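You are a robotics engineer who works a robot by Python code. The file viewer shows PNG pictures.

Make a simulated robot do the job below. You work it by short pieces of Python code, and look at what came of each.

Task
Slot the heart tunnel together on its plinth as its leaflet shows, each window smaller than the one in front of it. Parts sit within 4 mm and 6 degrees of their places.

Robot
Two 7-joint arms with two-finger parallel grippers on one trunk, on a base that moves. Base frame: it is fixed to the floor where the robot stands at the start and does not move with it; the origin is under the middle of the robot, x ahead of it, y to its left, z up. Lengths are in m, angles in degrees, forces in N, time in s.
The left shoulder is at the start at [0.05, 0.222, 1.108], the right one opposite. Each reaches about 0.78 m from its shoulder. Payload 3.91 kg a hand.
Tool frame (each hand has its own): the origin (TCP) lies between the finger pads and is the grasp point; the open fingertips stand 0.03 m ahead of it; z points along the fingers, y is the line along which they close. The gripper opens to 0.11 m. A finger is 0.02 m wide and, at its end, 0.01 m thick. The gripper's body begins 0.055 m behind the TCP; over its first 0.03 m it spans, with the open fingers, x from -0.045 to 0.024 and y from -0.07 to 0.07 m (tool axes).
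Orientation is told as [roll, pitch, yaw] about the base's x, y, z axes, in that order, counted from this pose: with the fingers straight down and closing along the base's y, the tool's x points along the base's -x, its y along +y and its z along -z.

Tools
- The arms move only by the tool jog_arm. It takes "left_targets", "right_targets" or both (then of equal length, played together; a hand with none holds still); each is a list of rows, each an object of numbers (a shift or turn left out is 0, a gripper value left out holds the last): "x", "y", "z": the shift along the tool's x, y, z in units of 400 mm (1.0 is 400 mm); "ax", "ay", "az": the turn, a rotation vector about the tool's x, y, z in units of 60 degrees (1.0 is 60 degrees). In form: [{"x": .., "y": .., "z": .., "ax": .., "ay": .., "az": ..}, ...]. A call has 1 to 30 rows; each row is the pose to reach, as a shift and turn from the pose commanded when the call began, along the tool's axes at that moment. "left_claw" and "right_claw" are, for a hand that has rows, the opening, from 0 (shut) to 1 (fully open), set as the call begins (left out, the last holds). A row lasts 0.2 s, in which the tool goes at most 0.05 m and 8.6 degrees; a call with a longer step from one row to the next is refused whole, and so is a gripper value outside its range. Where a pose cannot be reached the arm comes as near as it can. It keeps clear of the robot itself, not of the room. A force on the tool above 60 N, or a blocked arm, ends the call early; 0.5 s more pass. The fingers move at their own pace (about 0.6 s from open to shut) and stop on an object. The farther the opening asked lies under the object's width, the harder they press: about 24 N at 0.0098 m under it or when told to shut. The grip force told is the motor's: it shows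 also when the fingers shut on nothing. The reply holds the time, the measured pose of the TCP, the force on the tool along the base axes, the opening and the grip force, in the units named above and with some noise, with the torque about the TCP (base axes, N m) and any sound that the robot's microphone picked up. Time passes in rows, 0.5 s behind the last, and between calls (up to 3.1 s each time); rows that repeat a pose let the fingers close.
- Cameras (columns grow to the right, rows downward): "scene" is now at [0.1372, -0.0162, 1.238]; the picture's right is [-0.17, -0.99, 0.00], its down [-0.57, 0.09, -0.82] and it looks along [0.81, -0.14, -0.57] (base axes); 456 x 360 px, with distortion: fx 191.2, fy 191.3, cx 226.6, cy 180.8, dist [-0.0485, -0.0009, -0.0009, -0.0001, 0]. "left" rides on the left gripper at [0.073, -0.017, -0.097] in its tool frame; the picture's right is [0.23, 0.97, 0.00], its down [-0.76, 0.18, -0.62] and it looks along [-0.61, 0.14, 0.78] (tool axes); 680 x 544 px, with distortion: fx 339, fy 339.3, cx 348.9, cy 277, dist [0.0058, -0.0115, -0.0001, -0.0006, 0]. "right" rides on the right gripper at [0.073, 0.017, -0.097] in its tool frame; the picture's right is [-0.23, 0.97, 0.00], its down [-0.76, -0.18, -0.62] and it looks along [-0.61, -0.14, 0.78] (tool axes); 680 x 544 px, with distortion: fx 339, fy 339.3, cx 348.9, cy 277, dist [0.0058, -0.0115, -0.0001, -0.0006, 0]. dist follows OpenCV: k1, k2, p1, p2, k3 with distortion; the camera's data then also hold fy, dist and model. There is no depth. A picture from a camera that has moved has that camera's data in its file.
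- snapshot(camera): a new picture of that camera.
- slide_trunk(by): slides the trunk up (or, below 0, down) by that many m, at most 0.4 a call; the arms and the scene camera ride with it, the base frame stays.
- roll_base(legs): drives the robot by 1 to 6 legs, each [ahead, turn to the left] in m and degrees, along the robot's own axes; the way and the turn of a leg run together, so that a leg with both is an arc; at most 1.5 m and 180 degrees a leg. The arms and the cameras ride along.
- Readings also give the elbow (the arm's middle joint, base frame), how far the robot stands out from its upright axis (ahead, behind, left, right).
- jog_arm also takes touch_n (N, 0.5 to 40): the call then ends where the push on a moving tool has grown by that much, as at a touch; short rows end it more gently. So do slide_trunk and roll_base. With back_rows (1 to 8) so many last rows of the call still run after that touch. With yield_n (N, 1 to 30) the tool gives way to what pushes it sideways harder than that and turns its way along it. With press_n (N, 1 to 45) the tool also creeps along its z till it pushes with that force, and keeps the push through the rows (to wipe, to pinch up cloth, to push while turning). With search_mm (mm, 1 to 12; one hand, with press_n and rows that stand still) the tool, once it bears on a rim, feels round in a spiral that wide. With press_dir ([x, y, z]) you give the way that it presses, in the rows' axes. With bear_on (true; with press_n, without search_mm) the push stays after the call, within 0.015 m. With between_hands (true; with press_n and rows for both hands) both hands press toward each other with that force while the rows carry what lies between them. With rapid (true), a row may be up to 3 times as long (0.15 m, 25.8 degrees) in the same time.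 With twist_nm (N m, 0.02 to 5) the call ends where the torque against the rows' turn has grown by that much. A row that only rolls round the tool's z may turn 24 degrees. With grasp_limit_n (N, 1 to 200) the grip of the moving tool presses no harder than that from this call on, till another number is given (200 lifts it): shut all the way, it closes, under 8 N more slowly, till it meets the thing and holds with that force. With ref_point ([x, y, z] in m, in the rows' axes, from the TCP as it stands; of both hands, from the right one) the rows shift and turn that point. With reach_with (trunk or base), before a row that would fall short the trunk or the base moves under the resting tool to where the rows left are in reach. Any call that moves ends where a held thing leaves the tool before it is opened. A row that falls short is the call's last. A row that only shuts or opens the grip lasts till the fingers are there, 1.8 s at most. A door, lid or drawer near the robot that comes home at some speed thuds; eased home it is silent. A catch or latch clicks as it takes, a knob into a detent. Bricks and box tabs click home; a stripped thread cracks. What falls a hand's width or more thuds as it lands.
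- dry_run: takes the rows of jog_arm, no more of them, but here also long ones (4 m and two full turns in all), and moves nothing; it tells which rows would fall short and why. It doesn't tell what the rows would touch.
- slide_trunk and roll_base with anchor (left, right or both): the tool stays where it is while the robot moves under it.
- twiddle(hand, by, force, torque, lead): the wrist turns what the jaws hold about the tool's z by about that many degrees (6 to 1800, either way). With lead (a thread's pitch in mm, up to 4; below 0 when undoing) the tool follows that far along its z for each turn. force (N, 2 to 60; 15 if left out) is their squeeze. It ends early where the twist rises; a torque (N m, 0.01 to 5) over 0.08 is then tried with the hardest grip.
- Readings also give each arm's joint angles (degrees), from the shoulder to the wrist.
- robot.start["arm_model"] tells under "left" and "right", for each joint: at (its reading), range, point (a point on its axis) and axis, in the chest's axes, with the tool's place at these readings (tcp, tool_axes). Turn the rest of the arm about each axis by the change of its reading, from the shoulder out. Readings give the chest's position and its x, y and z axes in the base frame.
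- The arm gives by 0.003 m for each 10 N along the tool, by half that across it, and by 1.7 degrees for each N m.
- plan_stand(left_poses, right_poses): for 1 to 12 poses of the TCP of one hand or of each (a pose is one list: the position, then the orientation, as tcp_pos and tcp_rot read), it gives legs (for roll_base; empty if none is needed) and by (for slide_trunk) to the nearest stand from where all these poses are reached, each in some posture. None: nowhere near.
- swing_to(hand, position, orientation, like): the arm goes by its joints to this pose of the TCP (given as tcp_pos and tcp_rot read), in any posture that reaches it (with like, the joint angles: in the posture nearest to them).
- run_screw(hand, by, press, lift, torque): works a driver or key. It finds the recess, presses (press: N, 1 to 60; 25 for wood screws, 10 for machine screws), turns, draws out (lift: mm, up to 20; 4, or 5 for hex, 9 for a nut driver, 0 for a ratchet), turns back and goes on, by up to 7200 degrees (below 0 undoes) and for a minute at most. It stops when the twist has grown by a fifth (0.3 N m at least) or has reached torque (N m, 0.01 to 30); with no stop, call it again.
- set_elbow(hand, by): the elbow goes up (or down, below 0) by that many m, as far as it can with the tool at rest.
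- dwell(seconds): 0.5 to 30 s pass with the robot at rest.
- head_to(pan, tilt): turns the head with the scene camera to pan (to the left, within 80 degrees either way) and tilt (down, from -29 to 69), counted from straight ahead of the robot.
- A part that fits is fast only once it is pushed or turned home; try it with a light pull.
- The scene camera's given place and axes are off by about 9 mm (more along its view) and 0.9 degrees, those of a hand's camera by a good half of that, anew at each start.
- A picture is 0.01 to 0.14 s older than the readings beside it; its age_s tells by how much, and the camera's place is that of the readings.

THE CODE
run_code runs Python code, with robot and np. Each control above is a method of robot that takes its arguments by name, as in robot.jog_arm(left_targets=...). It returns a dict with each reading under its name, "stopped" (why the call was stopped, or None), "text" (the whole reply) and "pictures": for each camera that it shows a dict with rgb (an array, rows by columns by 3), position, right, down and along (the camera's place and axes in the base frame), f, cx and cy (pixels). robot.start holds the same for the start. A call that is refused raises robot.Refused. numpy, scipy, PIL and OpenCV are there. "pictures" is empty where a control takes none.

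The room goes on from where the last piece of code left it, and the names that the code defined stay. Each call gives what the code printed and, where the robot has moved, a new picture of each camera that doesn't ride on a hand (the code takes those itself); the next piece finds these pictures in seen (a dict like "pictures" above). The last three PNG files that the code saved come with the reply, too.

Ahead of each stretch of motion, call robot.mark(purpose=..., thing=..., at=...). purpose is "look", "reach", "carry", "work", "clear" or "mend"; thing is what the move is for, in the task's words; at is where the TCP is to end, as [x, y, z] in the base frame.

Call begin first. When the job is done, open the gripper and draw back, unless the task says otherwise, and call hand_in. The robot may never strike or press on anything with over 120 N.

Request:
begin()

```text
The code runs in /workdir/runs/start0.
clock: 0.0
left_tcp_pos: [0.3807, 0.131, 1.1157]
left_tcp_rot: [0.1, 0.0, 0.1]
left_contact_force: [-0.3, 0.6, 0.1]
left_torque: [-0.01, 0.02, 0.0]
left_gripper_width: 0.11
left_grip_force: 0.0
left_joint angles: [109.9, 36.0, -76.3, 102.9, -67.4, 110.1, -107.0]
left_elbow: [0.2852, 0.3794, 1.1973]
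right_tcp_pos: [0.3594, -0.1831, 1.121]
right_tcp_rot: [0.1, 0.0, 0.0]
right_contact_force: [1.0, 1.5, -0.5]
right_torque: [0.02, -0.01, 0.0]
right_gripper_width: 0.1097
right_grip_force: 0.0
right_joint angles: [107.5, 45.4, -70.2, 109.1, -65.8, 115.2, -108.7]
right_elbow: [0.2611, -0.4227, 1.1822]
trunk travel left (down, up): [-0.35, 0.132]
robot x, y, heading: [-0.0017, 0.0, 0.1]
stands out: [0.427, 0.293, 0.447, 0.489]
chest position: [0.0002, -0.0005, 1.1076]
chest axes: [[1.0, 0.0, 0.0], [0.0, 1.0, 0.0], [0.0, 0.0, 1.0]]
head pan, tilt: [-9.5, 35.0]
at 0 s; pictures: scene
```

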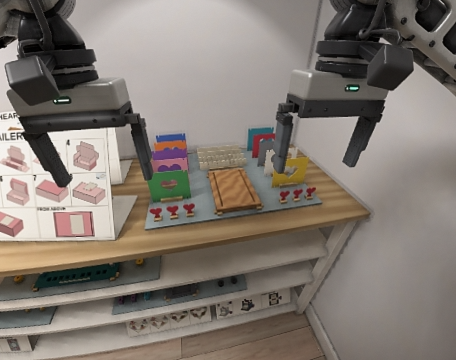

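```python
from PIL import Image
import cv2, json
print(robot.start.keys())
print(robot.start['arm_model'])
def save(p,name,scale=1,crop=None):
    im=p['rgb']
    if crop: im=im[crop[1]:crop[3],crop[0]:crop[2]]
    im=cv2.resize(im,None,fx=scale,fy=scale,interpolation=cv2.INTER_CUBIC)
    Image.fromarray(im).save(name)
P={}
for c in ['scene','left','right']:
    r=robot.snapshot(camera=c)
    p=r['pictures'][c]; P[c]=p
    print({k:v for k,v in p.items() if k!='rgb'})
save(P['scene'],'s.png',3)
save(P['left'],'l.png',1.5)
save(P['right'],'r.png',1.5)
```

```text
dict_keys(['stopped', 'text', 'clock', 'left_tcp_pos', 'left_tcp_rot', 'left_contact_force', 'left_torque', 'left_gripper_width', 'left_grip_force', 'left_joint angles', 'left_elbow', 'right_tcp_pos', 'right_tcp_rot', 'right_contact_force', 'right_torque', 'right_gripper_width', 'right_grip_force', 'right_joint angles', 'right_elbow', 'trunk travel left (down, up)', 'robot x, y, heading', 'stands out', 'chest position', 'chest axes', 'head pan, tilt', 'pictures', 'arm_model'])
{'left': {'at': [109.87, 36.01, -76.31, 102.88, -67.39, 110.14, -107.0], 'range': [[-66.0, 170.0], [-23.0, 147.0], [-147.0, 147.0], [2.0, 144.0], [-164.0, 164.0], [-115.0, 115.0], [-172.0, 172.0]], 'point': [[0.05, 0.1578, 0.0], [0.05, 0.2222, 0.0], [0.1179, 0.2747, 0.0245], [0.2855, 0.3815, 0.0901], [0.3278, 0.3068, 0.1291], [0.3818, 0.1311, 0.1967], [0.3818, 0.131, 0.1417]], 'axis': [[0.0, -1.0, 0.0], [-0.3398, 0.0, 0.9405], [-0.7607, -0.588, -0.2749], [0.461, -0.1914, -0.8665], [-0.2758, 0.8972, -0.3449], [0.9559, 0.2938, 0.0], [-0.0002, 0.0005, 1.0]], 'slides': [False, False, False, False, False, False, False], 'tcp': [0.3819, 0.131, 0.0067], 'tool_axes': [[-1.0, -0.0014, -0.0002], [-0.0014, 1.0, -0.0005], [0.0002, -0.0005, -1.0]]}, 'right':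 {'at': [107.47, 45.45, -70.25, 109.11, -65.84, 115.16, -108.68], 'range': [[-66.0, 170.0], [-23.0, 147.0], [-147.0, 147.0], [2.0, 144.0], [-164.0, 164.0], [-115.0, 115.0], [-172.0, 172.0]], 'point': [[0.05, -0.1578, 0.0], [0.05, -0.2222, 0.0], [0.1097, -0.2859, 0.0188], [0.2599, -0.4211, 0.0731], [0.3028, -0.3513, 0.1198], [0.3595, -0.1834, 0.2032], [0.3595, -0.1833, 0.1482]], 'axis': [[0.0, -1.0, 0.0], [0.3002, 0.0, -0.9539], [0.6692, -0.7126, 0.2106], [-0.5122, -0.2371, 0.8255], [0.2896, 0.8572, 0.4259], [-0.9474, 0.3201, -0.0001], [0.0003, 0.0007, -1.0]], 'slides': [False, False, False, False, False, False, False], 'tcp': [0.3595, -0.1832, 0.0132], 'tool_axes': [[-1.0, -0.0002, -0.0003], [-0.0002, 1.0, 0.0007], [0.0003, 0.0007, -1.0]]}}
{'position': array([ 0.1372, -0.0162,  1.238 ]), 'right': array([-0.165 , -0.9863,  0.    ]), 'down': array([-0.5655,  0.0946, -0.8193]), 'along': array([ 0.8081, -0.1352, -0.5734]), 'f': 191.2, 'cx': 226.6, 'cy': 180.8, 'fy': 191.3, 'dist': array([-0.0485, -0.0009, -0.0009, -0.0001,  0.    ]), 'model': 'radial', 'age_s': 0.051}
{'position': array([0.3096, 0.113 , 1.2122]), 'right': array([-0.2269,  0.9739, -0.001 ]), 'down': array([0.7616, 0.1781, 0.6231]), 'along': array([ 0.607 ,  0.1406, -0.7821]), 'f': 339.0, 'cx': 348.9, 'cy': 277.0, 'fy': 339.3, 'dist': array([ 0.0058, -0.0115, -0.0001, -0.0006,  0.    ]), 'model': 'radial', 'age_s': 0.04}
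{'position': array([ 0.2868, -0.1661,  1.2183]), 'right': array([0.2275, 0.9738, 0.0013]), 'down': array([ 0.7601, -0.1785,  0.6247]), 'along': array([ 0.6086, -0.1412, -0.7808]), 'f': 339.0, 'cx': 348.9, 'cy': 277.0, 'fy': 339.3, 'dist': array([ 0.0058, -0.0115, -0.0001, -0.0006,  0.    ]), 'model': 'radial', 'age_s': 0.031}
at 0 s; pictures: s.png, l.png, r.png
```

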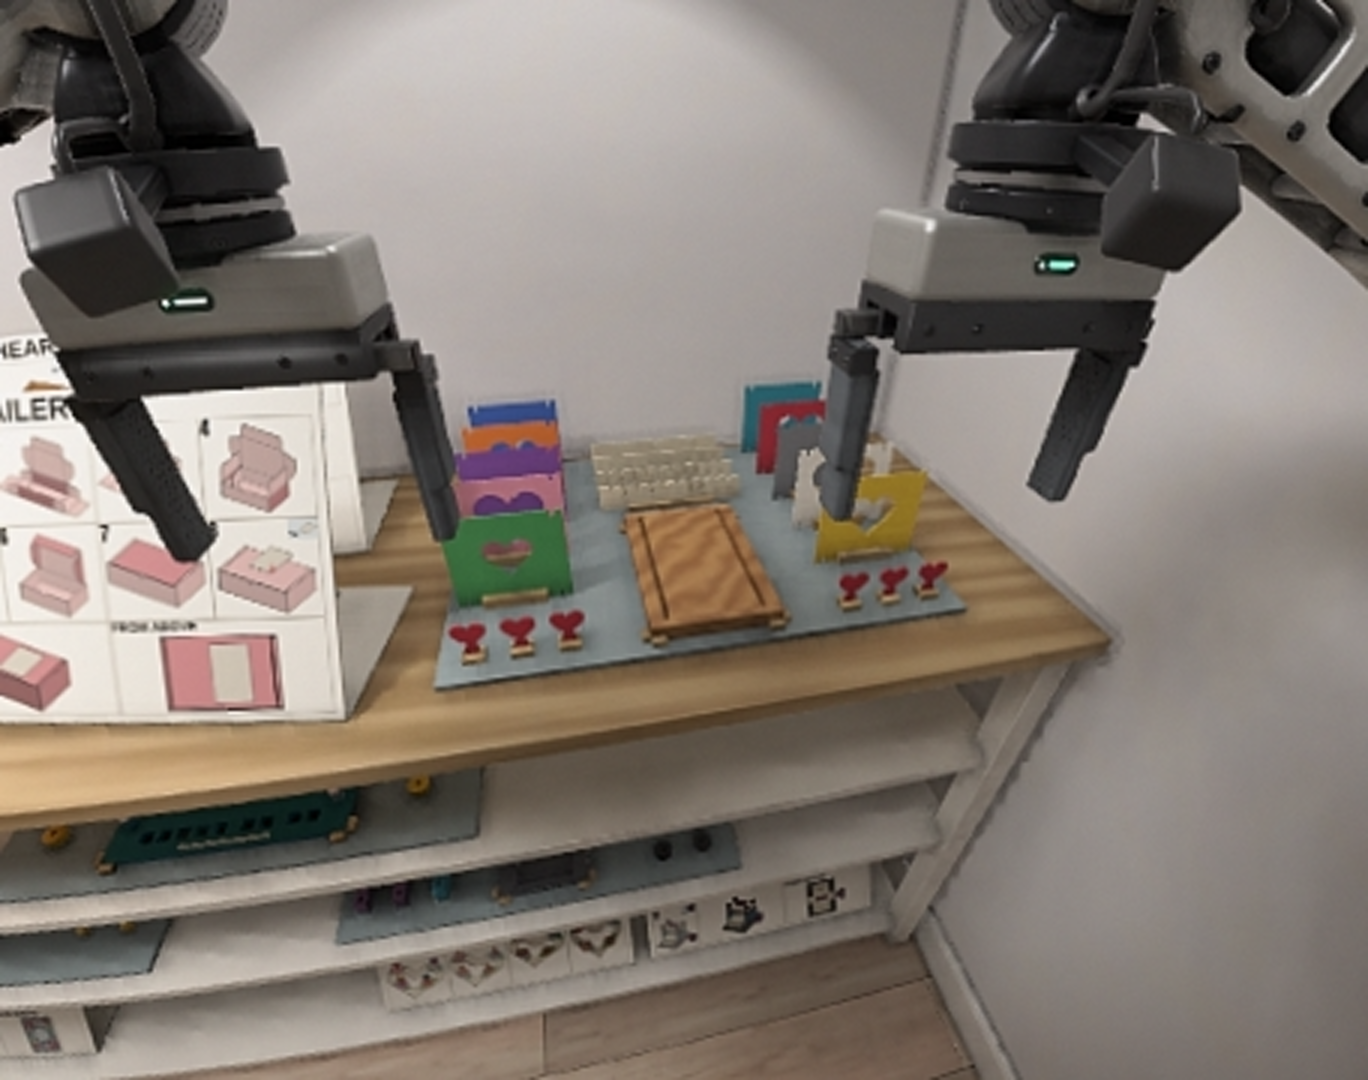

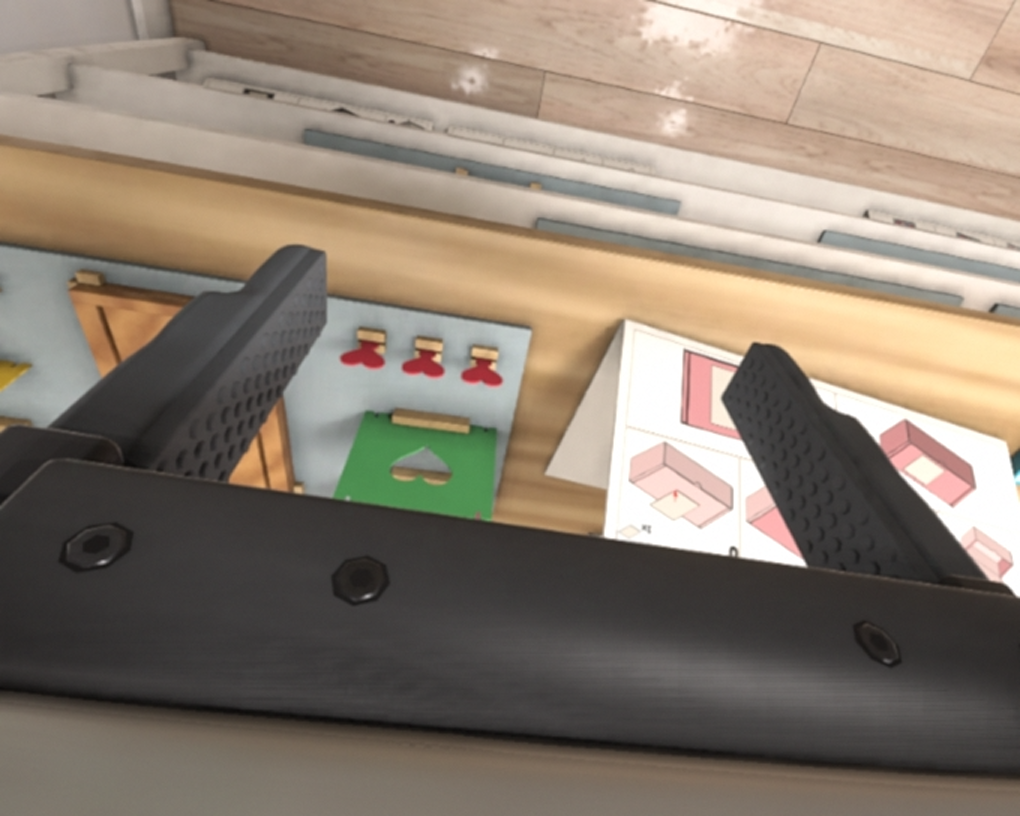

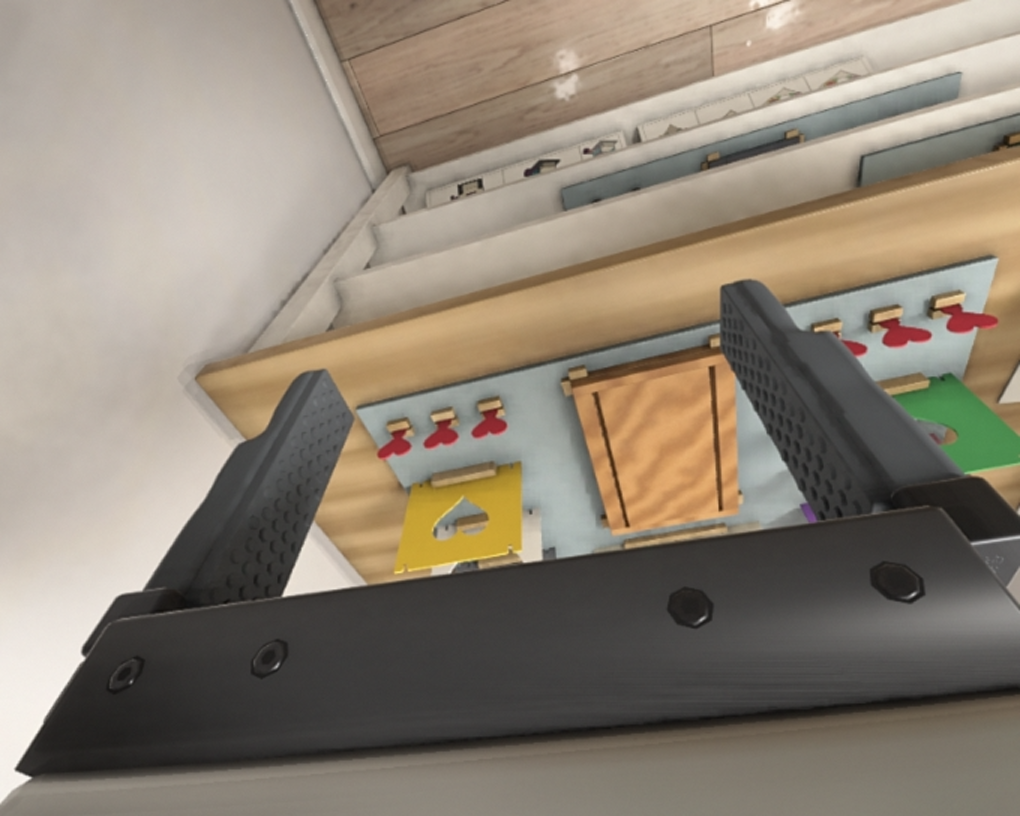

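```python
robot.mark(purpose="look",thing="leaflet",at=[0.381,0.131,1.116])
r=robot.head_to(pan=28,tilt=22)
print(r['text'])
p=r['pictures'].get('scene') or robot.snapshot(camera='scene')['pictures']['scene']
P['scene2']=p
save(p,'s.png',3)
```

```text
clock: 1.4
left_tcp_pos: [0.3807, 0.131, 1.1157]
left_tcp_rot: [0.1, 0.0, 0.1]
left_contact_force: [-0.4, -0.1, -0.4]
left_torque: [-0.01, 0.01, -0.04]
left_gripper_width: 0.11
left_grip_force: 0.1
left_joint angles: [109.9, 36.0, -76.3, 102.9, -67.4, 110.1, -107.0]
left_elbow: [0.2852, 0.3794, 1.1973]
right_tcp_pos: [0.3594, -0.1831, 1.121]
right_tcp_rot: [0.1, 0.0, 0.0]
right_contact_force: [0.0, -0.4, 0.1]
right_torque: [-0.03, -0.01, 0.02]
right_gripper_width: 0.1097
right_grip_force: 0.1
right_joint angles: [107.5, 45.4, -70.2, 109.1, -65.8, 115.2, -108.7]
right_elbow: [0.2611, -0.4227, 1.1822]
trunk travel left (down, up): [-0.35, 0.132]
robot x, y, heading: [-0.0017, 0.0, 0.1]
stands out: [0.427, 0.293, 0.447, 0.489]
chest position: [0.0002, -0.0005, 1.1076]
chest axes: [[1.0, 0.0, 0.0], [0.0, 1.0, 0.0], [0.0, 0.0, 1.0]]
head pan, tilt: [27.9, 22.0]
at 1 s; pictures: scene, s.png
```

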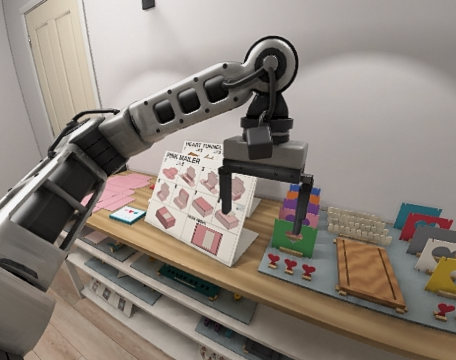

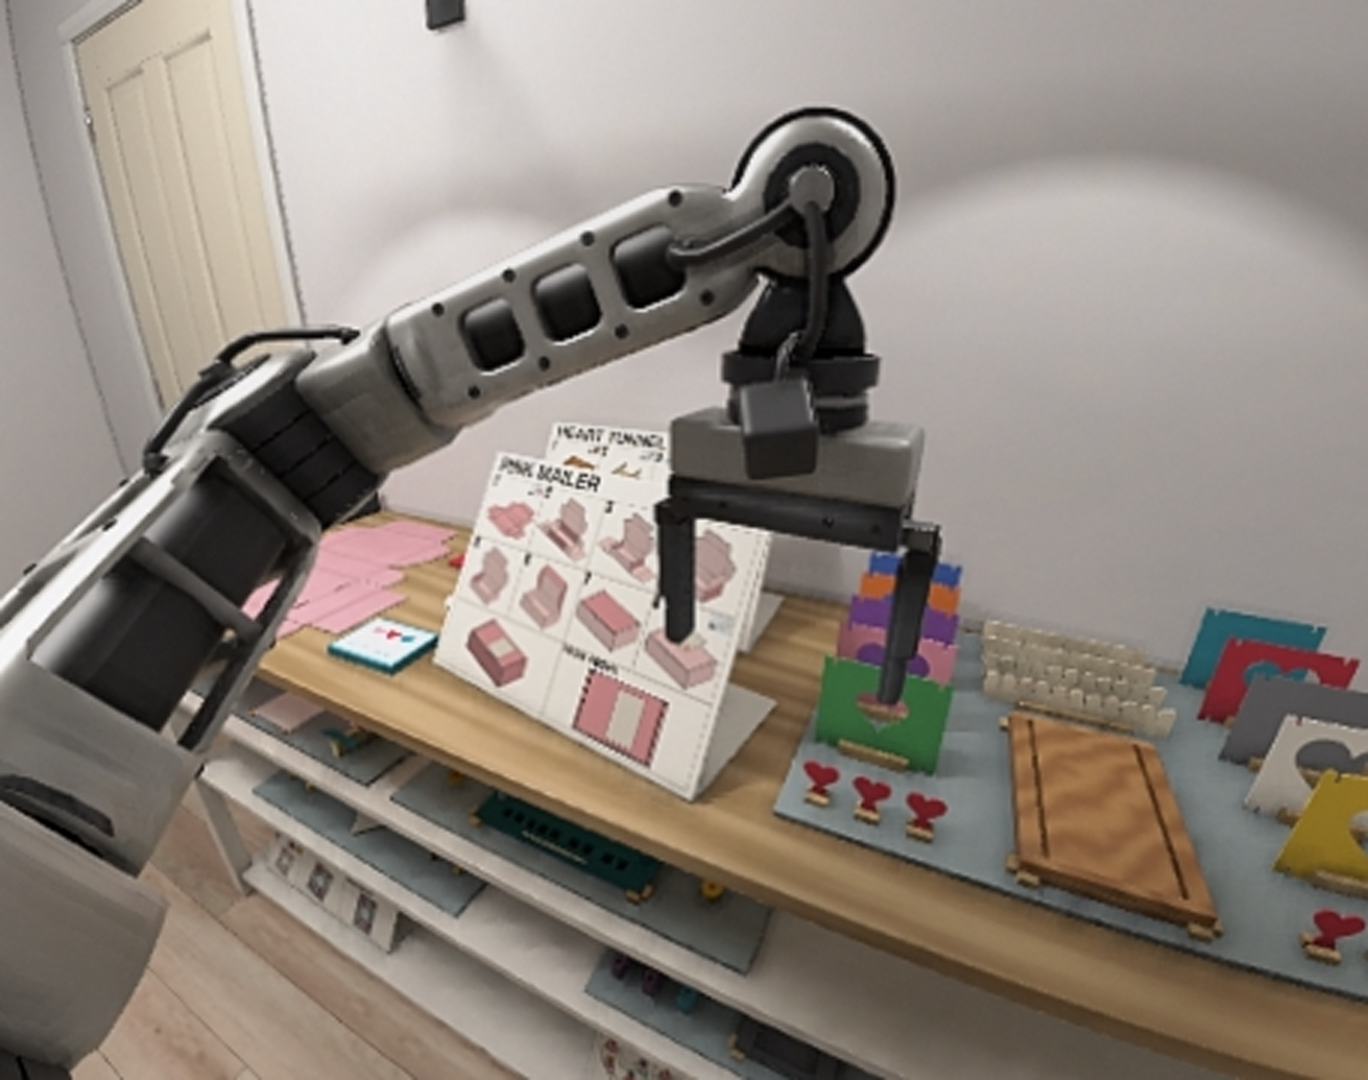

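```python
from scipy.spatial.transform import Rotation as Rot
def K(p): return np.array([[p['f'],0,p['cx']],[0,p.get('fy',p['f']),p['cy']],[0,0,1.]])
def Rm(p): return np.array([p['right'],p['down'],p['along']])
def ray(p,uv):
    n=cv2.undistortPoints(np.array([[uv]],float),K(p),np.array(p['dist'],float))[0,0]
    d=Rm(p).T@np.array([n[0],n[1],1]); return np.array(p['position'],float),d/np.linalg.norm(d)
def proj(p,X):
    X=np.atleast_2d(np.array(X,float)); c=(X-p['position'])@Rm(p).T
    uv,_=cv2.projectPoints(c,np.zeros(3),np.zeros(3),K(p),np.array(p['dist'],float)); return uv[:,0]
def tri(obs):
    A=np.zeros((3,3));b=np.zeros(3)
    rs=[ray(p,uv) for p,uv in obs]
    for o,d in rs:
        M=np.eye(3)-np.outer(d,d);A+=M;b+=M@o
    X=np.linalg.solve(A,b)
    return X,[round(float(np.linalg.norm(np.cross(X-o,d)))*1000,1) for o,d in rs]
def onz(p,uv,z):
    o,d=ray(p,uv); return o+d*(z-o[2])/d[2]
np.set_printoptions(precision=4,suppress=True)
S,L,R_,S2=P['scene'],P['left'],P['right'],P['scene2']
def u(a,b,s): return ((a+.5)/s-.5,(b+.5)/s-.5)
print('mat FL',tri([(S,u(435,687,3)),(L,u(531,327,1.5)),(R_,u(997,257,1.5)),(S2,u(776,812,3))]))
print('mat FR',tri([(S,u(966,609,3)),(R_,u(357,408,1.5))]))
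print('mailer BR',tri([(S,u(347,718,3)),(L,u(625,320,1.5)),(S2,u(692,799,3))]))
print('plinth FR',tri([(S,u(786,615,3)),(R_,u(572,383,1.5))]))
print('green TR',tri([(S,u(567,510,3)),(S2,u(952,686,3)),(R_,u(965,472,1.5))]))
zt=tri([(S,u(347,718,3)),(L,u(625,320,1.5)),(S2,u(692,799,3))])[0][2]
for nm,p,uv in [('mailer BL',S2,(435,661)),('mailer BR',S2,(692,799)),('mailer back',S2,(776,703)),('tunnel BR',S,(367,551)),('tunnel back',S,(394,481)),('tunnel back',S2,(781,597)),('wall',S,(420,478)),('tbl corner',S,(1110,637))]:
    print(nm,onz(p,u(*uv,3),zt))
```

```text
mat FL (array([0.5137, 0.1555, 0.8375]), [9.1, 11.2, 1.2, 3.8])
mat FR (array([ 0.539 , -0.3907,  0.8331]), [3.0, 3.0])
mailer BR (array([0.4893, 0.2279, 0.8386]), [11.0, 11.8, 4.5])
plinth FR (array([ 0.5352, -0.1843,  0.8619]), [4.0, 4.0])
green TR (array([0.5337, 0.0237, 1.0091]), [17.1, 11.1, 10.8])
mailer BL [0.5412 0.6312 0.8386]
mailer BR [0.4953 0.2292 0.8386]
mailer back [0.6694 0.2074 0.8386]
tunnel BR [0.7465 0.2665 0.8386]
tunnel back [0.9252 0.2762 0.8386]
tunnel back [0.9303 0.29   0.8386]
wall [0.928  0.2398 0.8386]
tbl corner [ 0.4655 -0.5105  0.8386]
at 1 s; pictures: none, as the robot has not moved
```

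```python
for nm,p,uv in [('edge',R_,(197,375)),('edge',R_,(1020,150)),('edge',L,(0,143)),('edge',L,(1020,320))]:
    print(nm,onz(p,u(*uv,1.5),0.835))
robot.mark(purpose="look",thing="room between base and bench",at=[0.381,0.131,1.116])
r=robot.head_to(pan=0,tilt=62)
p=r['pictures']['scene']; P['scene3']=p
print({k:v for k,v in p.items() if k!='rgb'})
save(p,'s.png',3)
```

```text
edge [ 0.4721 -0.5124  0.835 ]
edge [0.436  0.1503 0.835 ]
edge [ 0.4546 -0.2142  0.835 ]
edge [0.4099 0.5587 0.835 ]
Traceback (most recent call last):
  File "code4", line 6, in <module>
    p=r['pictures']['scene']; P['scene3']=p
      ~~~~~~~~~~~~~^^^^^^^^^
KeyError: 'scene'
at 3 s; pictures: scene
```

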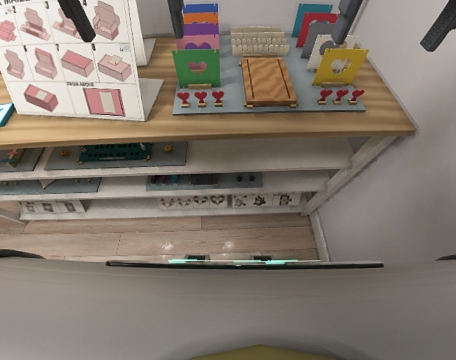

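```python
p=seen['scene']; P['scene3']=p; S3=p
print({k:v for k,v in p.items() if k!='rgb'})
save(p,'s.png',3)
print(onz(p,(308,215),0), onz(p,(20,221),0), onz(p,(230,256),0))
print(onz(p,(416,131),0.835), onz(p,(0,141),0.835))
for pose in [[0.58,0.08,0.93,0,0,90],[0.58,0.08,0.93,0,0,-90],[0.85,0.09,0.93,0,0,-90],[0.85,0.09,0.93,0,0,90],[0.8,-0.12,0.88,0,0,-90],[0.70,0.47,1.24,0,0,0],[0.70,0.47,1.24,0,-20,0]]:
    try:
        r=robot.plan_stand(left_poses=[pose]); print(pose,r['text'])
    except Exception as e: print(pose,e)
```

```text
{'position': array([0.1104, 0.0001, 1.1976]), 'right': array([ 0.0004, -1.    ,  0.    ]), 'down': array([-0.8821, -0.0004, -0.4711]), 'along': array([ 0.4711,  0.0002, -0.8821]), 'f': 191.2, 'cx': 226.6, 'cy': 180.8, 'fy': 191.3, 'dist': array([-0.0485, -0.0009, -0.0009, -0.0001,  0.    ]), 'model': 'radial', 'age_s': 0.052}
[ 0.4962 -0.5327  0.    ] [0.4375 1.4066 0.    ] [ 0.2463 -0.02    0.    ]
[ 0.4547 -0.5068  0.835 ] [0.4235 0.6063 0.835 ]
[0.58, 0.08, 0.93, 0, 0, 90] legs: [[0.0, -45.0], [0.1061, 0.0], [0.0, 45.0]]
by: 0.0
[0.58, 0.08, 0.93, 0, 0, -90] legs: [[0.0, -45.0], [0.1061, 0.0], [0.0, 45.0]]
by: 0.0
[0.85, 0.09, 0.93, 0, 0, -90] legs: [[0.15, 0.0], [0.0, -60.0]]
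by: 0.0
[0.85, 0.09, 0.93, 0, 0, 90] legs: [[0.15, 0.0], [0.0, -60.0]]
by: 0.0
[0.8, -0.12, 0.88, 0, 0, -90] legs: [[0.0, -26.6], [0.1677, 0.0], [0.0, -33.4]]
by: 0.0
[0.7, 0.47, 1.24, 0, 0, 0] legs: [[0.0, 56.3], [0.2704, 0.0], [0.0, -86.3]]
by: 0.1
[0.7, 0.47, 1.24, 0, -20, 0] legs: [[0.0, 45.0], [0.2121, 0.0], [0.0, -60.0]]
by: 0.1
at 3 s; pictures: scene, s.png
```

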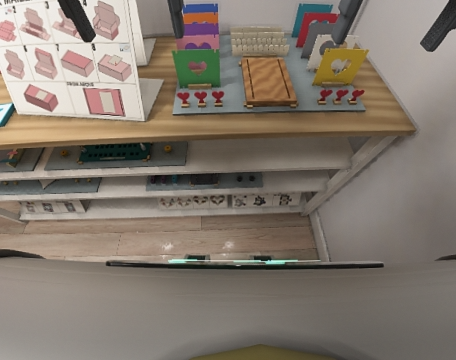

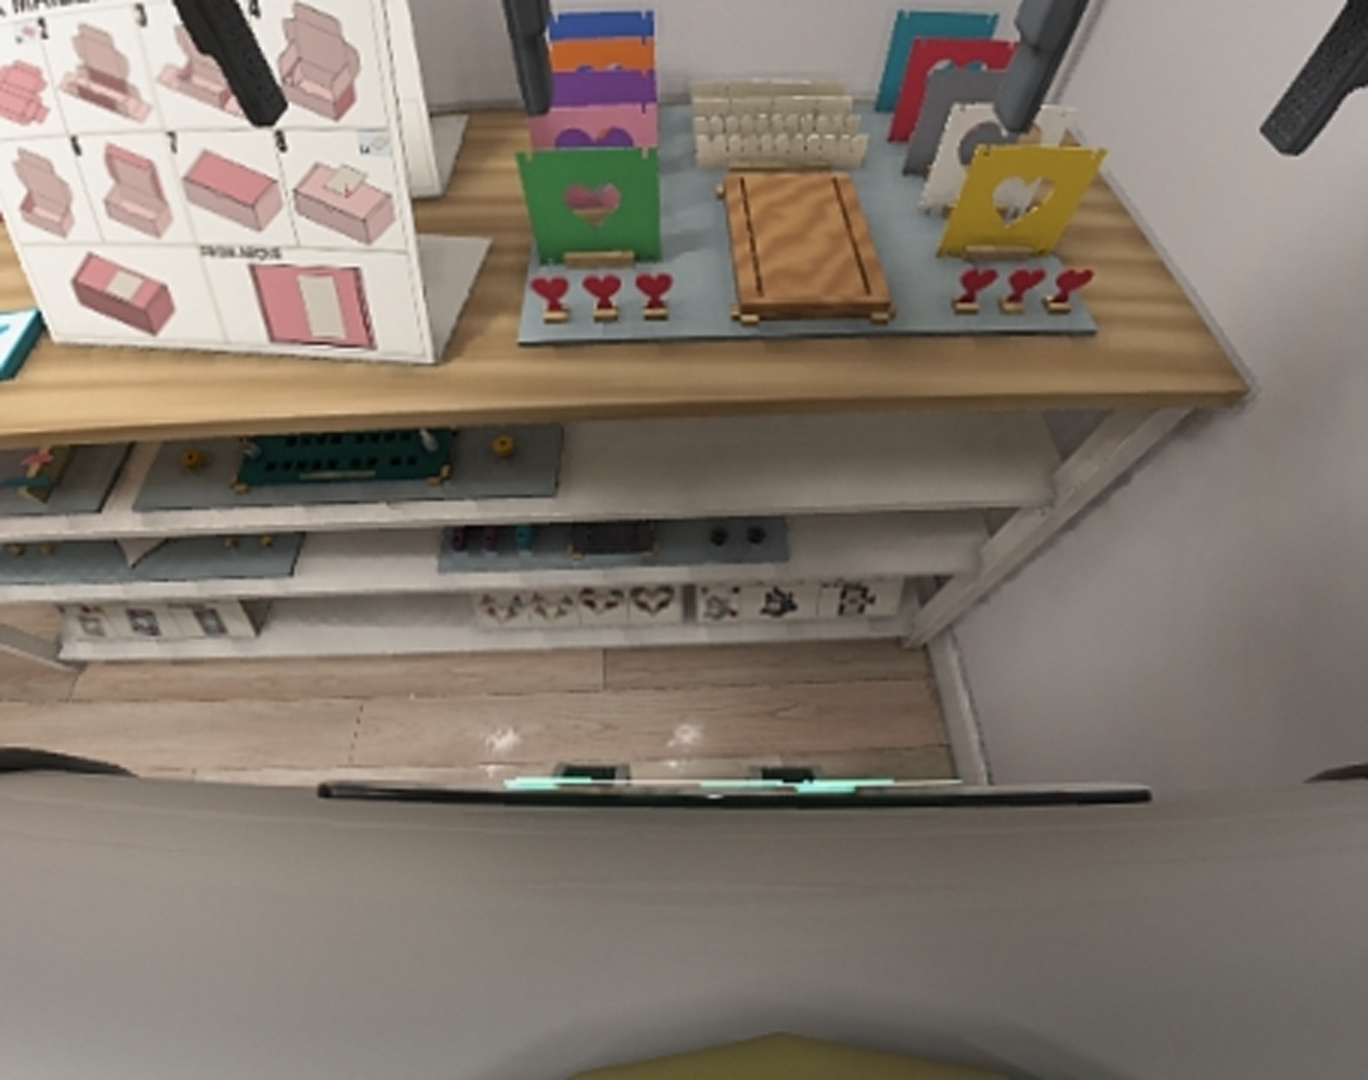

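```python
def onplane(p,uv,P0,n):
    o,d=ray(p,uv); n=np.array(n,float); return o+d*((np.array(P0)-o)@n)/(d@n)
print('mailer BL',onz(S2,u(435,661,3),.835),onz(S3,u(52,341,3),.835))
print('mailer BR',onz(S3,u(437,362,3),.835),onz(S3,u(492,238,3),.835))
print('tunnel BR',onz(S3,u(443,195,3),.835),onz(S3,u(467,115,3),.835))
print('mailer TL',onplane(S2,u(499,452,3),[0.5412,0.6312,0.8386],[0.113,0.9935,0]))
print('mailer TR',onplane(S,u(322,387,3),[0.4953,0.2292,0.8386],[0.113,0.9935,0]))
print('tunnel TL',onplane(S2,u(551,422,3),[0.72,0.67,0.8386],[-0.05,1,0]))
for nm,a,b,c in [('green TR',(567,510),(952,686),(659,148)),('green TL',(444,520),(823,657),(517,153)),('blue TL',(468,404),(870,552),(551,14)),('blue TR',(556,399),(964,566),(655,10)),('teal TL',(745,384),(1207,609),(898,11)),('plinth FL',(648,630),(1018,866),(738,306)),('plinth FR',(786,615),(1217,915),(891,304)),('plinth BL',(626,510),(1010,714),(727,172))]:
    print(nm,tri([(S,u(*a,3)),(S2,u(*b,3)),(S3,u(*c,3))]))
AM=robot.start['arm_model']
def fk(side,q,chest=None):
    m=AM[side]; T=np.eye(4); pts=[]
    for i in range(7):
        a=np.array(m['axis'][i]);a/=np.linalg.norm(a);p=np.array(m['point'][i])
        pts.append(T[:3,:3]@p+T[:3,3])
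        Ri=Rot.from_rotvec(a*np.radians(q[i]-m['at'][i])).as_matrix()
        Ti=np.eye(4);Ti[:3,:3]=Ri;Ti[:3,3]=p-Ri@p
        T=T@Ti
    pos=T[:3,:3]@np.array(m['tcp'])+T[:3,3]
    Rt=T[:3,:3]@np.array(m['tool_axes']).T
    return pos,Rt,np.array(pts)
print(fk('left',AM['left']['at']))
print(fk('left',[0,0,0,2,0,0,0]))
print(fk('right',[0,0,0,2,0,0,0]))
```

```text
mailer BL [0.5447 0.6362 0.835 ] [0.5263 0.6126 0.835 ]
mailer BR [0.4839 0.2139 0.835 ] [0.6594 0.1944 0.835 ]
tunnel BR [0.7393 0.2628 0.835 ] [0.9175 0.2709 0.835 ]
mailer TL [0.683  0.6151 1.0894]
mailer TR [0.6551 0.211  1.0711]
tunnel TL [0.8649 0.6772 1.0955]
green TR (array([0.7418, 0.024 , 0.8765]), [2.8, 3.3, 3.1])
green TL (array([0.7454, 0.1714, 0.8719]), [4.0, 4.7, 2.5])
blue TL (array([1.0875, 0.1812, 0.8829]), [4.0, 5.3, 5.4])
blue TR (array([1.0585, 0.0355, 0.8954]), [1.3, 0.5, 1.5])
teal TL (array([ 1.0525, -0.2799,  0.9009]), [3.4, 3.7, 1.9])
plinth FL (array([ 0.5891, -0.0559,  0.8056]), [1.5, 2.5, 1.4])
plinth FR (array([ 0.6192, -0.2224,  0.7847]), [5.4, 4.5, 2.0])
plinth BL (array([ 0.8371, -0.053 ,  0.8027]), [5.2, 7.5, 3.5])
(array([0.3819, 0.131 , 0.0067]), array([[-1.    , -0.0014,  0.0002],
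       [-0.0014,  1.    , -0.0005],
       [-0.0002, -0.0005, -1.    ]]), array([[0.05  , 0.1578, 0.    ],
       [0.05  , 0.2222, 0.    ],
       [0.1179, 0.2747, 0.0245],
       [0.2855, 0.3815, 0.0901],
       [0.3278, 0.3068, 0.1291],
       [0.3818, 0.1311, 0.1967],
       [0.3818, 0.131 , 0.1417]]))
(array([ 0.0666,  0.2224, -0.776 ]), array([[-0.9994,  0.0002,  0.035 ],
       [ 0.0002,  1.    ,  0.    ],
       [-0.035 ,  0.    , -0.9994]]), array([[ 0.05  ,  0.1578,  0.    ],
       [ 0.05  ,  0.2222,  0.    ],
       [ 0.05  ,  0.2222, -0.0893],
       [ 0.0699,  0.2223, -0.2976],
       [ 0.0531,  0.2223, -0.3904],
       [ 0.0599,  0.2223, -0.5861],
       [ 0.0618,  0.2223, -0.6411]]))
(array([ 0.0666, -0.2223, -0.776 ]), array([[-0.9994, -0.    ,  0.0349],
       [-0.    ,  1.    ,  0.    ],
       [-0.0349,  0.    , -0.9994]]), array([[ 0.05  , -0.1578,  0.    ],
       [ 0.05  , -0.2222,  0.    ],
       [ 0.05  , -0.2223, -0.0893],
       [ 0.07  , -0.2222, -0.2976],
       [ 0.0532, -0.2222, -0.3904],
       [ 0.06  , -0.2222, -0.5861],
       [ 0.0619, -0.2223, -0.6411]]))
at 3 s; pictures: none, as the robot has not moved
```

```python
from scipy.spatial.transform import Slerp
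R0=np.diag([-1.,1,-1])
def rpy2R(rpy): return Rot.from_euler('xyz',rpy,degrees=True).as_matrix()@R0
def R2rpy(R): return Rot.from_matrix(R@R0.T).as_euler('xyz',degrees=True)
ST={}
def upd(r):
    for k,v in r.items():
        if k not in('pictures','text'): ST[k]=v
    return r
def snap(c):
    r=robot.snapshot(camera=c); upd(r); return r['pictures'][c]
r=robot.snapshot(camera='scene'); print(r.keys()); upd(robot.start); upd(r)
def pose(side): return np.array(ST[side+'_tcp_pos'],float),rpy2R(ST[side+'_tcp_rot'])
def path(p0,R0_,wps,v=0.04,w=7.0,blend=0.5,n=None):
    """poses along a polyline of waypoints (p,R), corners rounded, eased at both ends"""
    Ps=[np.array(p0,float)]+[np.array(a,float) for a,b in wps]; Rs=[R0_]+[b for a,b in wps]
    d=[max(np.linalg.norm(Ps[i+1]-Ps[i])/v,np.degrees(Rot.from_matrix(Rs[i].T@Rs[i+1]).magnitude())/w,1e-3) for i in range(len(wps))]
    s=np.r_[0,np.cumsum(d)]; tot=s[-1]
    sl=Slerp(s,Rot.from_matrix(np.array(Rs))); Ps=np.array(Ps)
    N=n or max(2,int(np.ceil(tot+1.5)))
    vel=np.ones(N); 
    if N>=4: vel[0]=.5; vel[-1]=.35; vel[-2]=.75
    t=np.cumsum(vel)/vel.sum()*tot
    out=[]
    for ti in t:
        b=min(blend,ti,tot-ti); tt=np.clip(ti+np.linspace(-b,b,5),0,tot)
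        p=np.mean([[np.interp(x,s,Ps[:,k]) for k in range(3)] for x in tt],0)
        out.append((p,sl(tt).mean().as_matrix()))
    return out
def rows(p0,Rc,poses):
    out=[]
    for p,R in poses:
        d=Rc.T@(p-p0)/0.4; a=np.degrees(Rot.from_matrix(Rc.T@R).as_rotvec())/60
        out.append(dict(x=float(d[0]),y=float(d[1]),z=float(d[2]),ax=float(a[0]),ay=float(a[1]),az=float(a[2])))
    return out
def brief(r,side):
    print(side,'t',r.get('clock'),'stopped',r['stopped'],'pos',r[side+'_tcp_pos'],'rot',r[side+'_tcp_rot'],'F',r[side+'_contact_force'],'T',r[side+'_torque'],'w',r[side+'_gripper_width'],'g',r[side+'_grip_force'],'q',r[side+'_joint angles'],'elb',r[side+'_elbow'])
    keys=('clock','left_','right_','trunk travel','robot x','stands out','chest ','head pan')
    ex=[l for l in r['text'].split('\n') if not l.startswith(keys)]
    if ex: print('   ',ex)
def dry(side,wps,**kw):
    p0,Rc=pose(side); rr=rows(p0,Rc,path(p0,Rc,wps,**kw))
    r=robot.dry_run(**{side+'_targets':rr}); print(len(rr),'rows:',r['text']); return r
def go(side,wps,claw=None,v=0.04,w=7.0,blend=0.5,n=None,hold=0,**kw):
    p0,Rc=pose(side); ps=path(p0,Rc,wps,v,w,blend,n); ps+= [ps[-1]]*hold
    a={side+'_targets':rows(p0,Rc,ps)}
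    if claw is not None: a[side+'_claw']=float(claw)
    r=upd(robot.jog_arm(**a,**kw)); brief(r,side); return r
# look pose as seen from the robot, before the 0.18 m drive with 3 deg turn
dry('left',[([0.43,0.2,1.17],rpy2R([0,-5,0])),([0.565,0.40,1.18],rpy2R([0,-15,-8]))])
```

```text
dict_keys(['stopped', 'text', 'taken', 'pictures'])
11 rows: left hand would fall short: row 9, 10, 11 (row 9: joint 7 at its end (1 is at the shoulder); short by 0.006 m and 0.0 degrees; another posture of the arm reaches the last pose; with reach_with the robot looks for a place from which the rows are in reach)
at 3 s; pictures: scene
```

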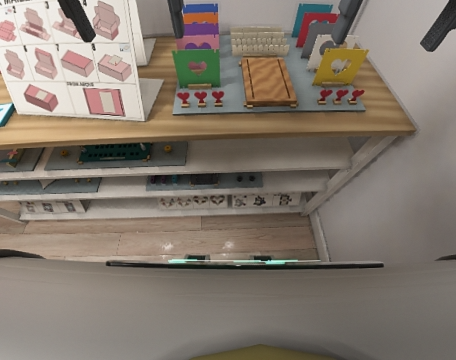

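```python
CAM={}
for s_,p in (('left',L),('right',R_)):
    p0=np.array(robot.start[s_+'_tcp_pos']);Rc=rpy2R(robot.start[s_+'_tcp_rot'])
    CAM[s_]=dict(t=Rc.T@(p['position']-p0),R=Rm(p)@Rc); print(CAM[s_])
def vcam(side,pos,R):
    b=L if side=='left' else R_
    M=CAM[side]['R']@R.T
    return dict(position=np.array(pos)+R@CAM[side]['t'],right=M[0],down=M[1],along=M[2],f=b['f'],fy=b['fy'],cx=b['cx'],cy=b['cy'],dist=b['dist'])
Rb=Rot.from_euler('z',3.2,degrees=True).as_matrix(); tb=np.array([0.18,0.005,0])
corn=np.array([[0.742,0.265,0.835],[0.725,0.67,0.835],[0.865,0.675,1.09],[0.882,0.27,1.09],[0.66,0.21,1.08],[0.68,0.61,1.085]])
for pos,rpy in [([0.56,0.38,1.18],[0,-15,3]),([0.57,0.36,1.18],[0,-20,0]),([0.57,0.38,1.18],[5,-20,5]),([0.58,0.38,1.19],[0,-25,0])]:
    c=vcam('left',Rb@pos+tb,Rb@rpy2R(rpy)); print(pos,rpy,c['position'],proj(c,corn).round().tolist())
    dry('left',[([0.43,0.2,1.17],rpy2R([0,-5,0])),(pos,rpy2R(rpy))])
```

```text
{'t': array([ 0.0711, -0.0177, -0.0965]), 'R': array([[ 0.2252,  0.9743,  0.0027],
       [-0.7619,  0.1779, -0.6228],
       [-0.6072,  0.1382,  0.7823]])}
{'t': array([ 0.0726,  0.0172, -0.0973]), 'R': array([[-0.2275,  0.9738,  0.0004],
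       [-0.7601, -0.1774, -0.625 ],
       [-0.6086, -0.1426,  0.7806]])}
[0.56, 0.38, 1.18] [0, -15, 3] [0.6267 0.3879 1.2548] [[211.0, -48.0], [575.0, 91.0], [550.0, 344.0], [117.0, 253.0], [18.0, -45.0], [703.0, 184.0]]
10 rows: every row is in reach
[0.57, 0.36, 1.18] [0, -20, 0] [0.6303 0.373  1.2464] [[232.0, -88.0], [629.0, 47.0], [593.0, 323.0], [158.0, 240.0], [63.0, -24.0], [787.0, 155.0]]
10 rows: every row is in reach
[0.57, 0.38, 1.18] [5, -20, 5] [0.6334 0.3763 1.2446] [[166.0, -130.0], [561.0, 52.0], [528.0, 310.0], [81.0, 228.0], [3837.0, 3697.0], [692.0, 156.0]]
10 rows: every row is in reach
[0.58, 0.38, 1.19] [0, -25, 0] [0.6338 0.3932 1.2474] [[207.0, -165.0], [645.0, -8.0], [585.0, 291.0], [135.0, 199.0], [1388.0, 1368.0], [795.0, 106.0]]
10 rows: every row is in reach
at 3 s; pictures: scene
```

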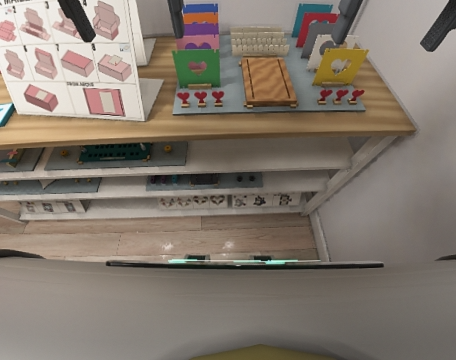

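```python
robot.mark(purpose="look",thing="heart tunnel leaflet",at=[0.555,0.385,1.18])
r=go('left',[([0.43,0.2,1.17],rpy2R([0,-5,0])),([0.555,0.385,1.18],rpy2R([0,-12,3]))])
P['l1']=snap('left')
robot.mark(purpose="look",thing="heart tunnel leaflet",at=[0.713,0.42,1.18])
r=upd(robot.roll_base(legs=[[0.18,3.2]])); print(r['text'])
P['l2']=snap('left'); P['r2']=snap('right')
def up(p,name,scale=1.5,crop=None):
    im=p['rgb']
    if crop: im=im[crop[1]:crop[3],crop[0]:crop[2]]
    im=cv2.resize(im[::-1,::-1].copy(),None,fx=scale,fy=scale,interpolation=cv2.INTER_CUBIC); Image.fromarray(im).save(name)
up(P['l1'],'a.png'); up(P['l2'],'b.png',2.2,(0,0,680,400)); up(P['r2'],'c.png',2,(0,0,680,420))
```

```text
left t 5.3 stopped None pos [0.558, 0.3859, 1.1757] rot [-0.4, -11.6, 2.7] F [0.1, -0.2, 0.0] T [-0.01, 0.0, -0.04] w 0.11 g 0.1 q [122.0, 38.5, -99.0, 44.2, -81.8, 104.0, -171.9] elb [0.2621, 0.3935, 1.237]
    ["left joints allow a turn about the tool's z of: [0.0, -340.0]"]
clock: 7.1
left_tcp_pos: [0.7111, 0.4213, 1.178]
left_tcp_rot: [-0.3, -11.9, 6.1]
left_contact_force: [0.6, -0.3, 0.8]
left_torque: [0.0, 0.01, 0.01]
left_gripper_width: 0.11
left_grip_force: 0.1
left_joint angles: [122.1, 38.9, -99.0, 45.0, -81.9, 103.8, -171.4]
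left_elbow: [0.4128, 0.4124, 1.2371]
right_tcp_pos: [0.5473, -0.1575, 1.1208]
right_tcp_rot: [0.0, 0.1, 3.2]
right_contact_force: [0.4, 0.6, 0.4]
right_torque: [0.0, -0.01, -0.02]
right_gripper_width: 0.1097
right_grip_force: 0.1
right_joint angles: [107.3, 45.5, -70.3, 109.3, -65.9, 115.0, -108.7]
right_elbow: [0.4607, -0.3994, 1.1821]
trunk travel left (down, up): [-0.351, 0.131]
robot x, y, heading: [0.1795, 0.0057, 3.2]
stands out: [0.589, 0.293, 0.456, 0.489]
chest position: [0.1773, 0.0058, 1.1091]
chest axes: [[0.9984, 0.0559, -0.0004], [-0.0559, 0.9984, -0.0001], [0.0004, 0.0001, 1.0]]
head pan, tilt: [0.0, 61.9]
at 7 s; pictures: scene, a.png, b.png, c.png
```

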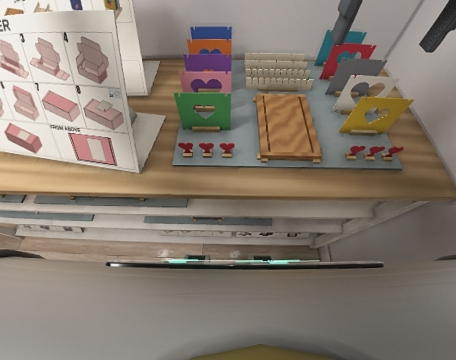

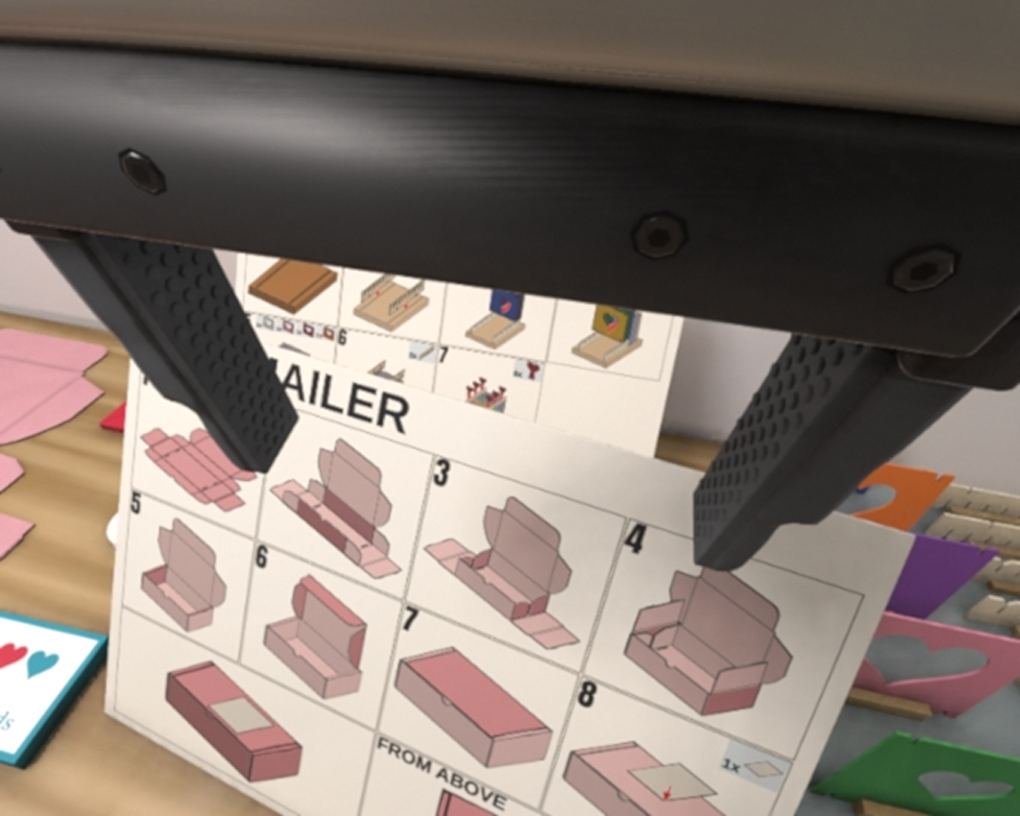

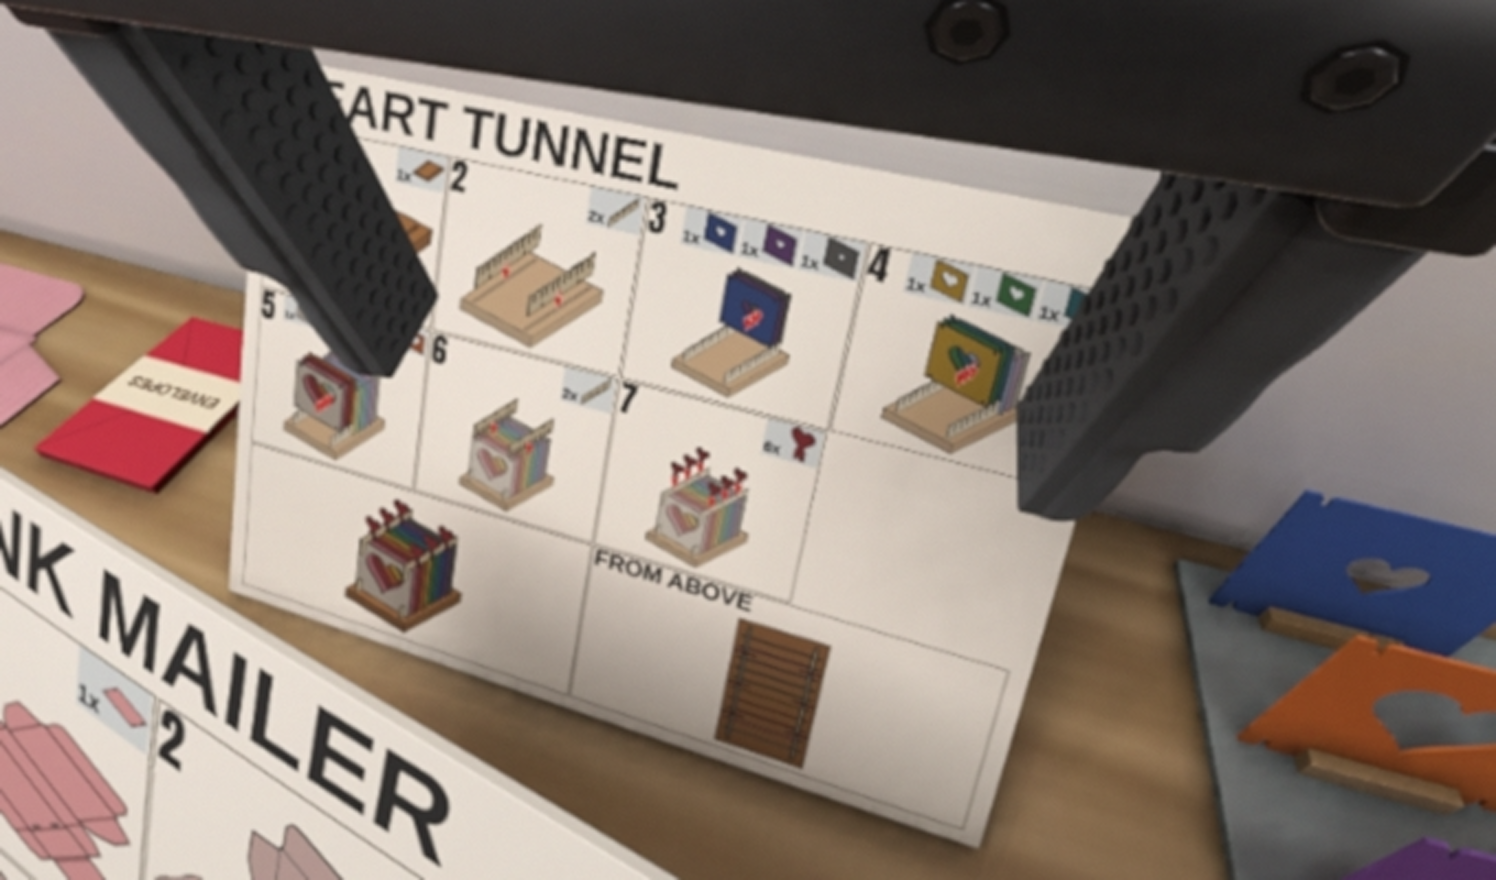

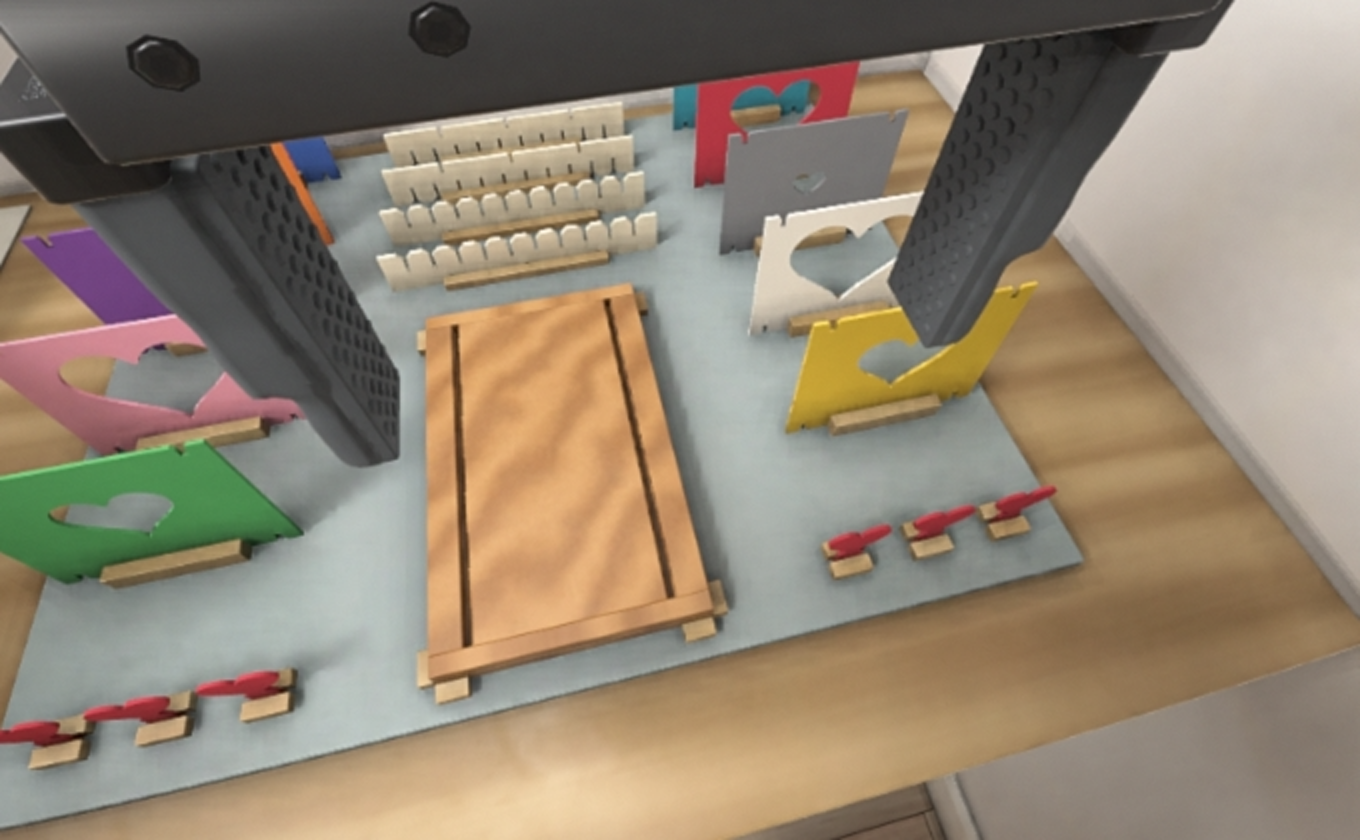

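```python
def snapavg(c,n=6):
    ps=[snap(c) for _ in range(n)]
    p=dict(ps[-1]); p['rgb']=np.clip(np.mean([q['rgb'].astype(float) for q in ps],0)+.5,0,255).astype(np.uint8)
    return p
P['l2']=snapavg('left',8); P['r2']=snapavg('right',8); P['s4']=snapavg('scene',8)
im=P['l2']['rgb'][:400][::-1,::-1].copy()
def sharpen(im,s=1.2,a=1.0):
    f=im.astype(float); return np.clip(f+a*(f-cv2.GaussianBlur(f,(0,0),s)),0,255).astype(np.uint8)
im=sharpen(im)
def crop(im,b,s): return cv2.resize(im[b[1]:b[3],b[0]:b[2]],None,fx=s,fy=s,interpolation=cv2.INTER_LANCZOS4)
Image.fromarray(crop(im,(190,60,500,215),5)).save('a.png')
Image.fromarray(crop(im,(105,125,385,295),5.5)).save('b.png')
Image.fromarray(crop(im,(290,270,410,360),10)).save('c.png')
```

```text
at 7 s; pictures: a.png, b.png, c.png
```

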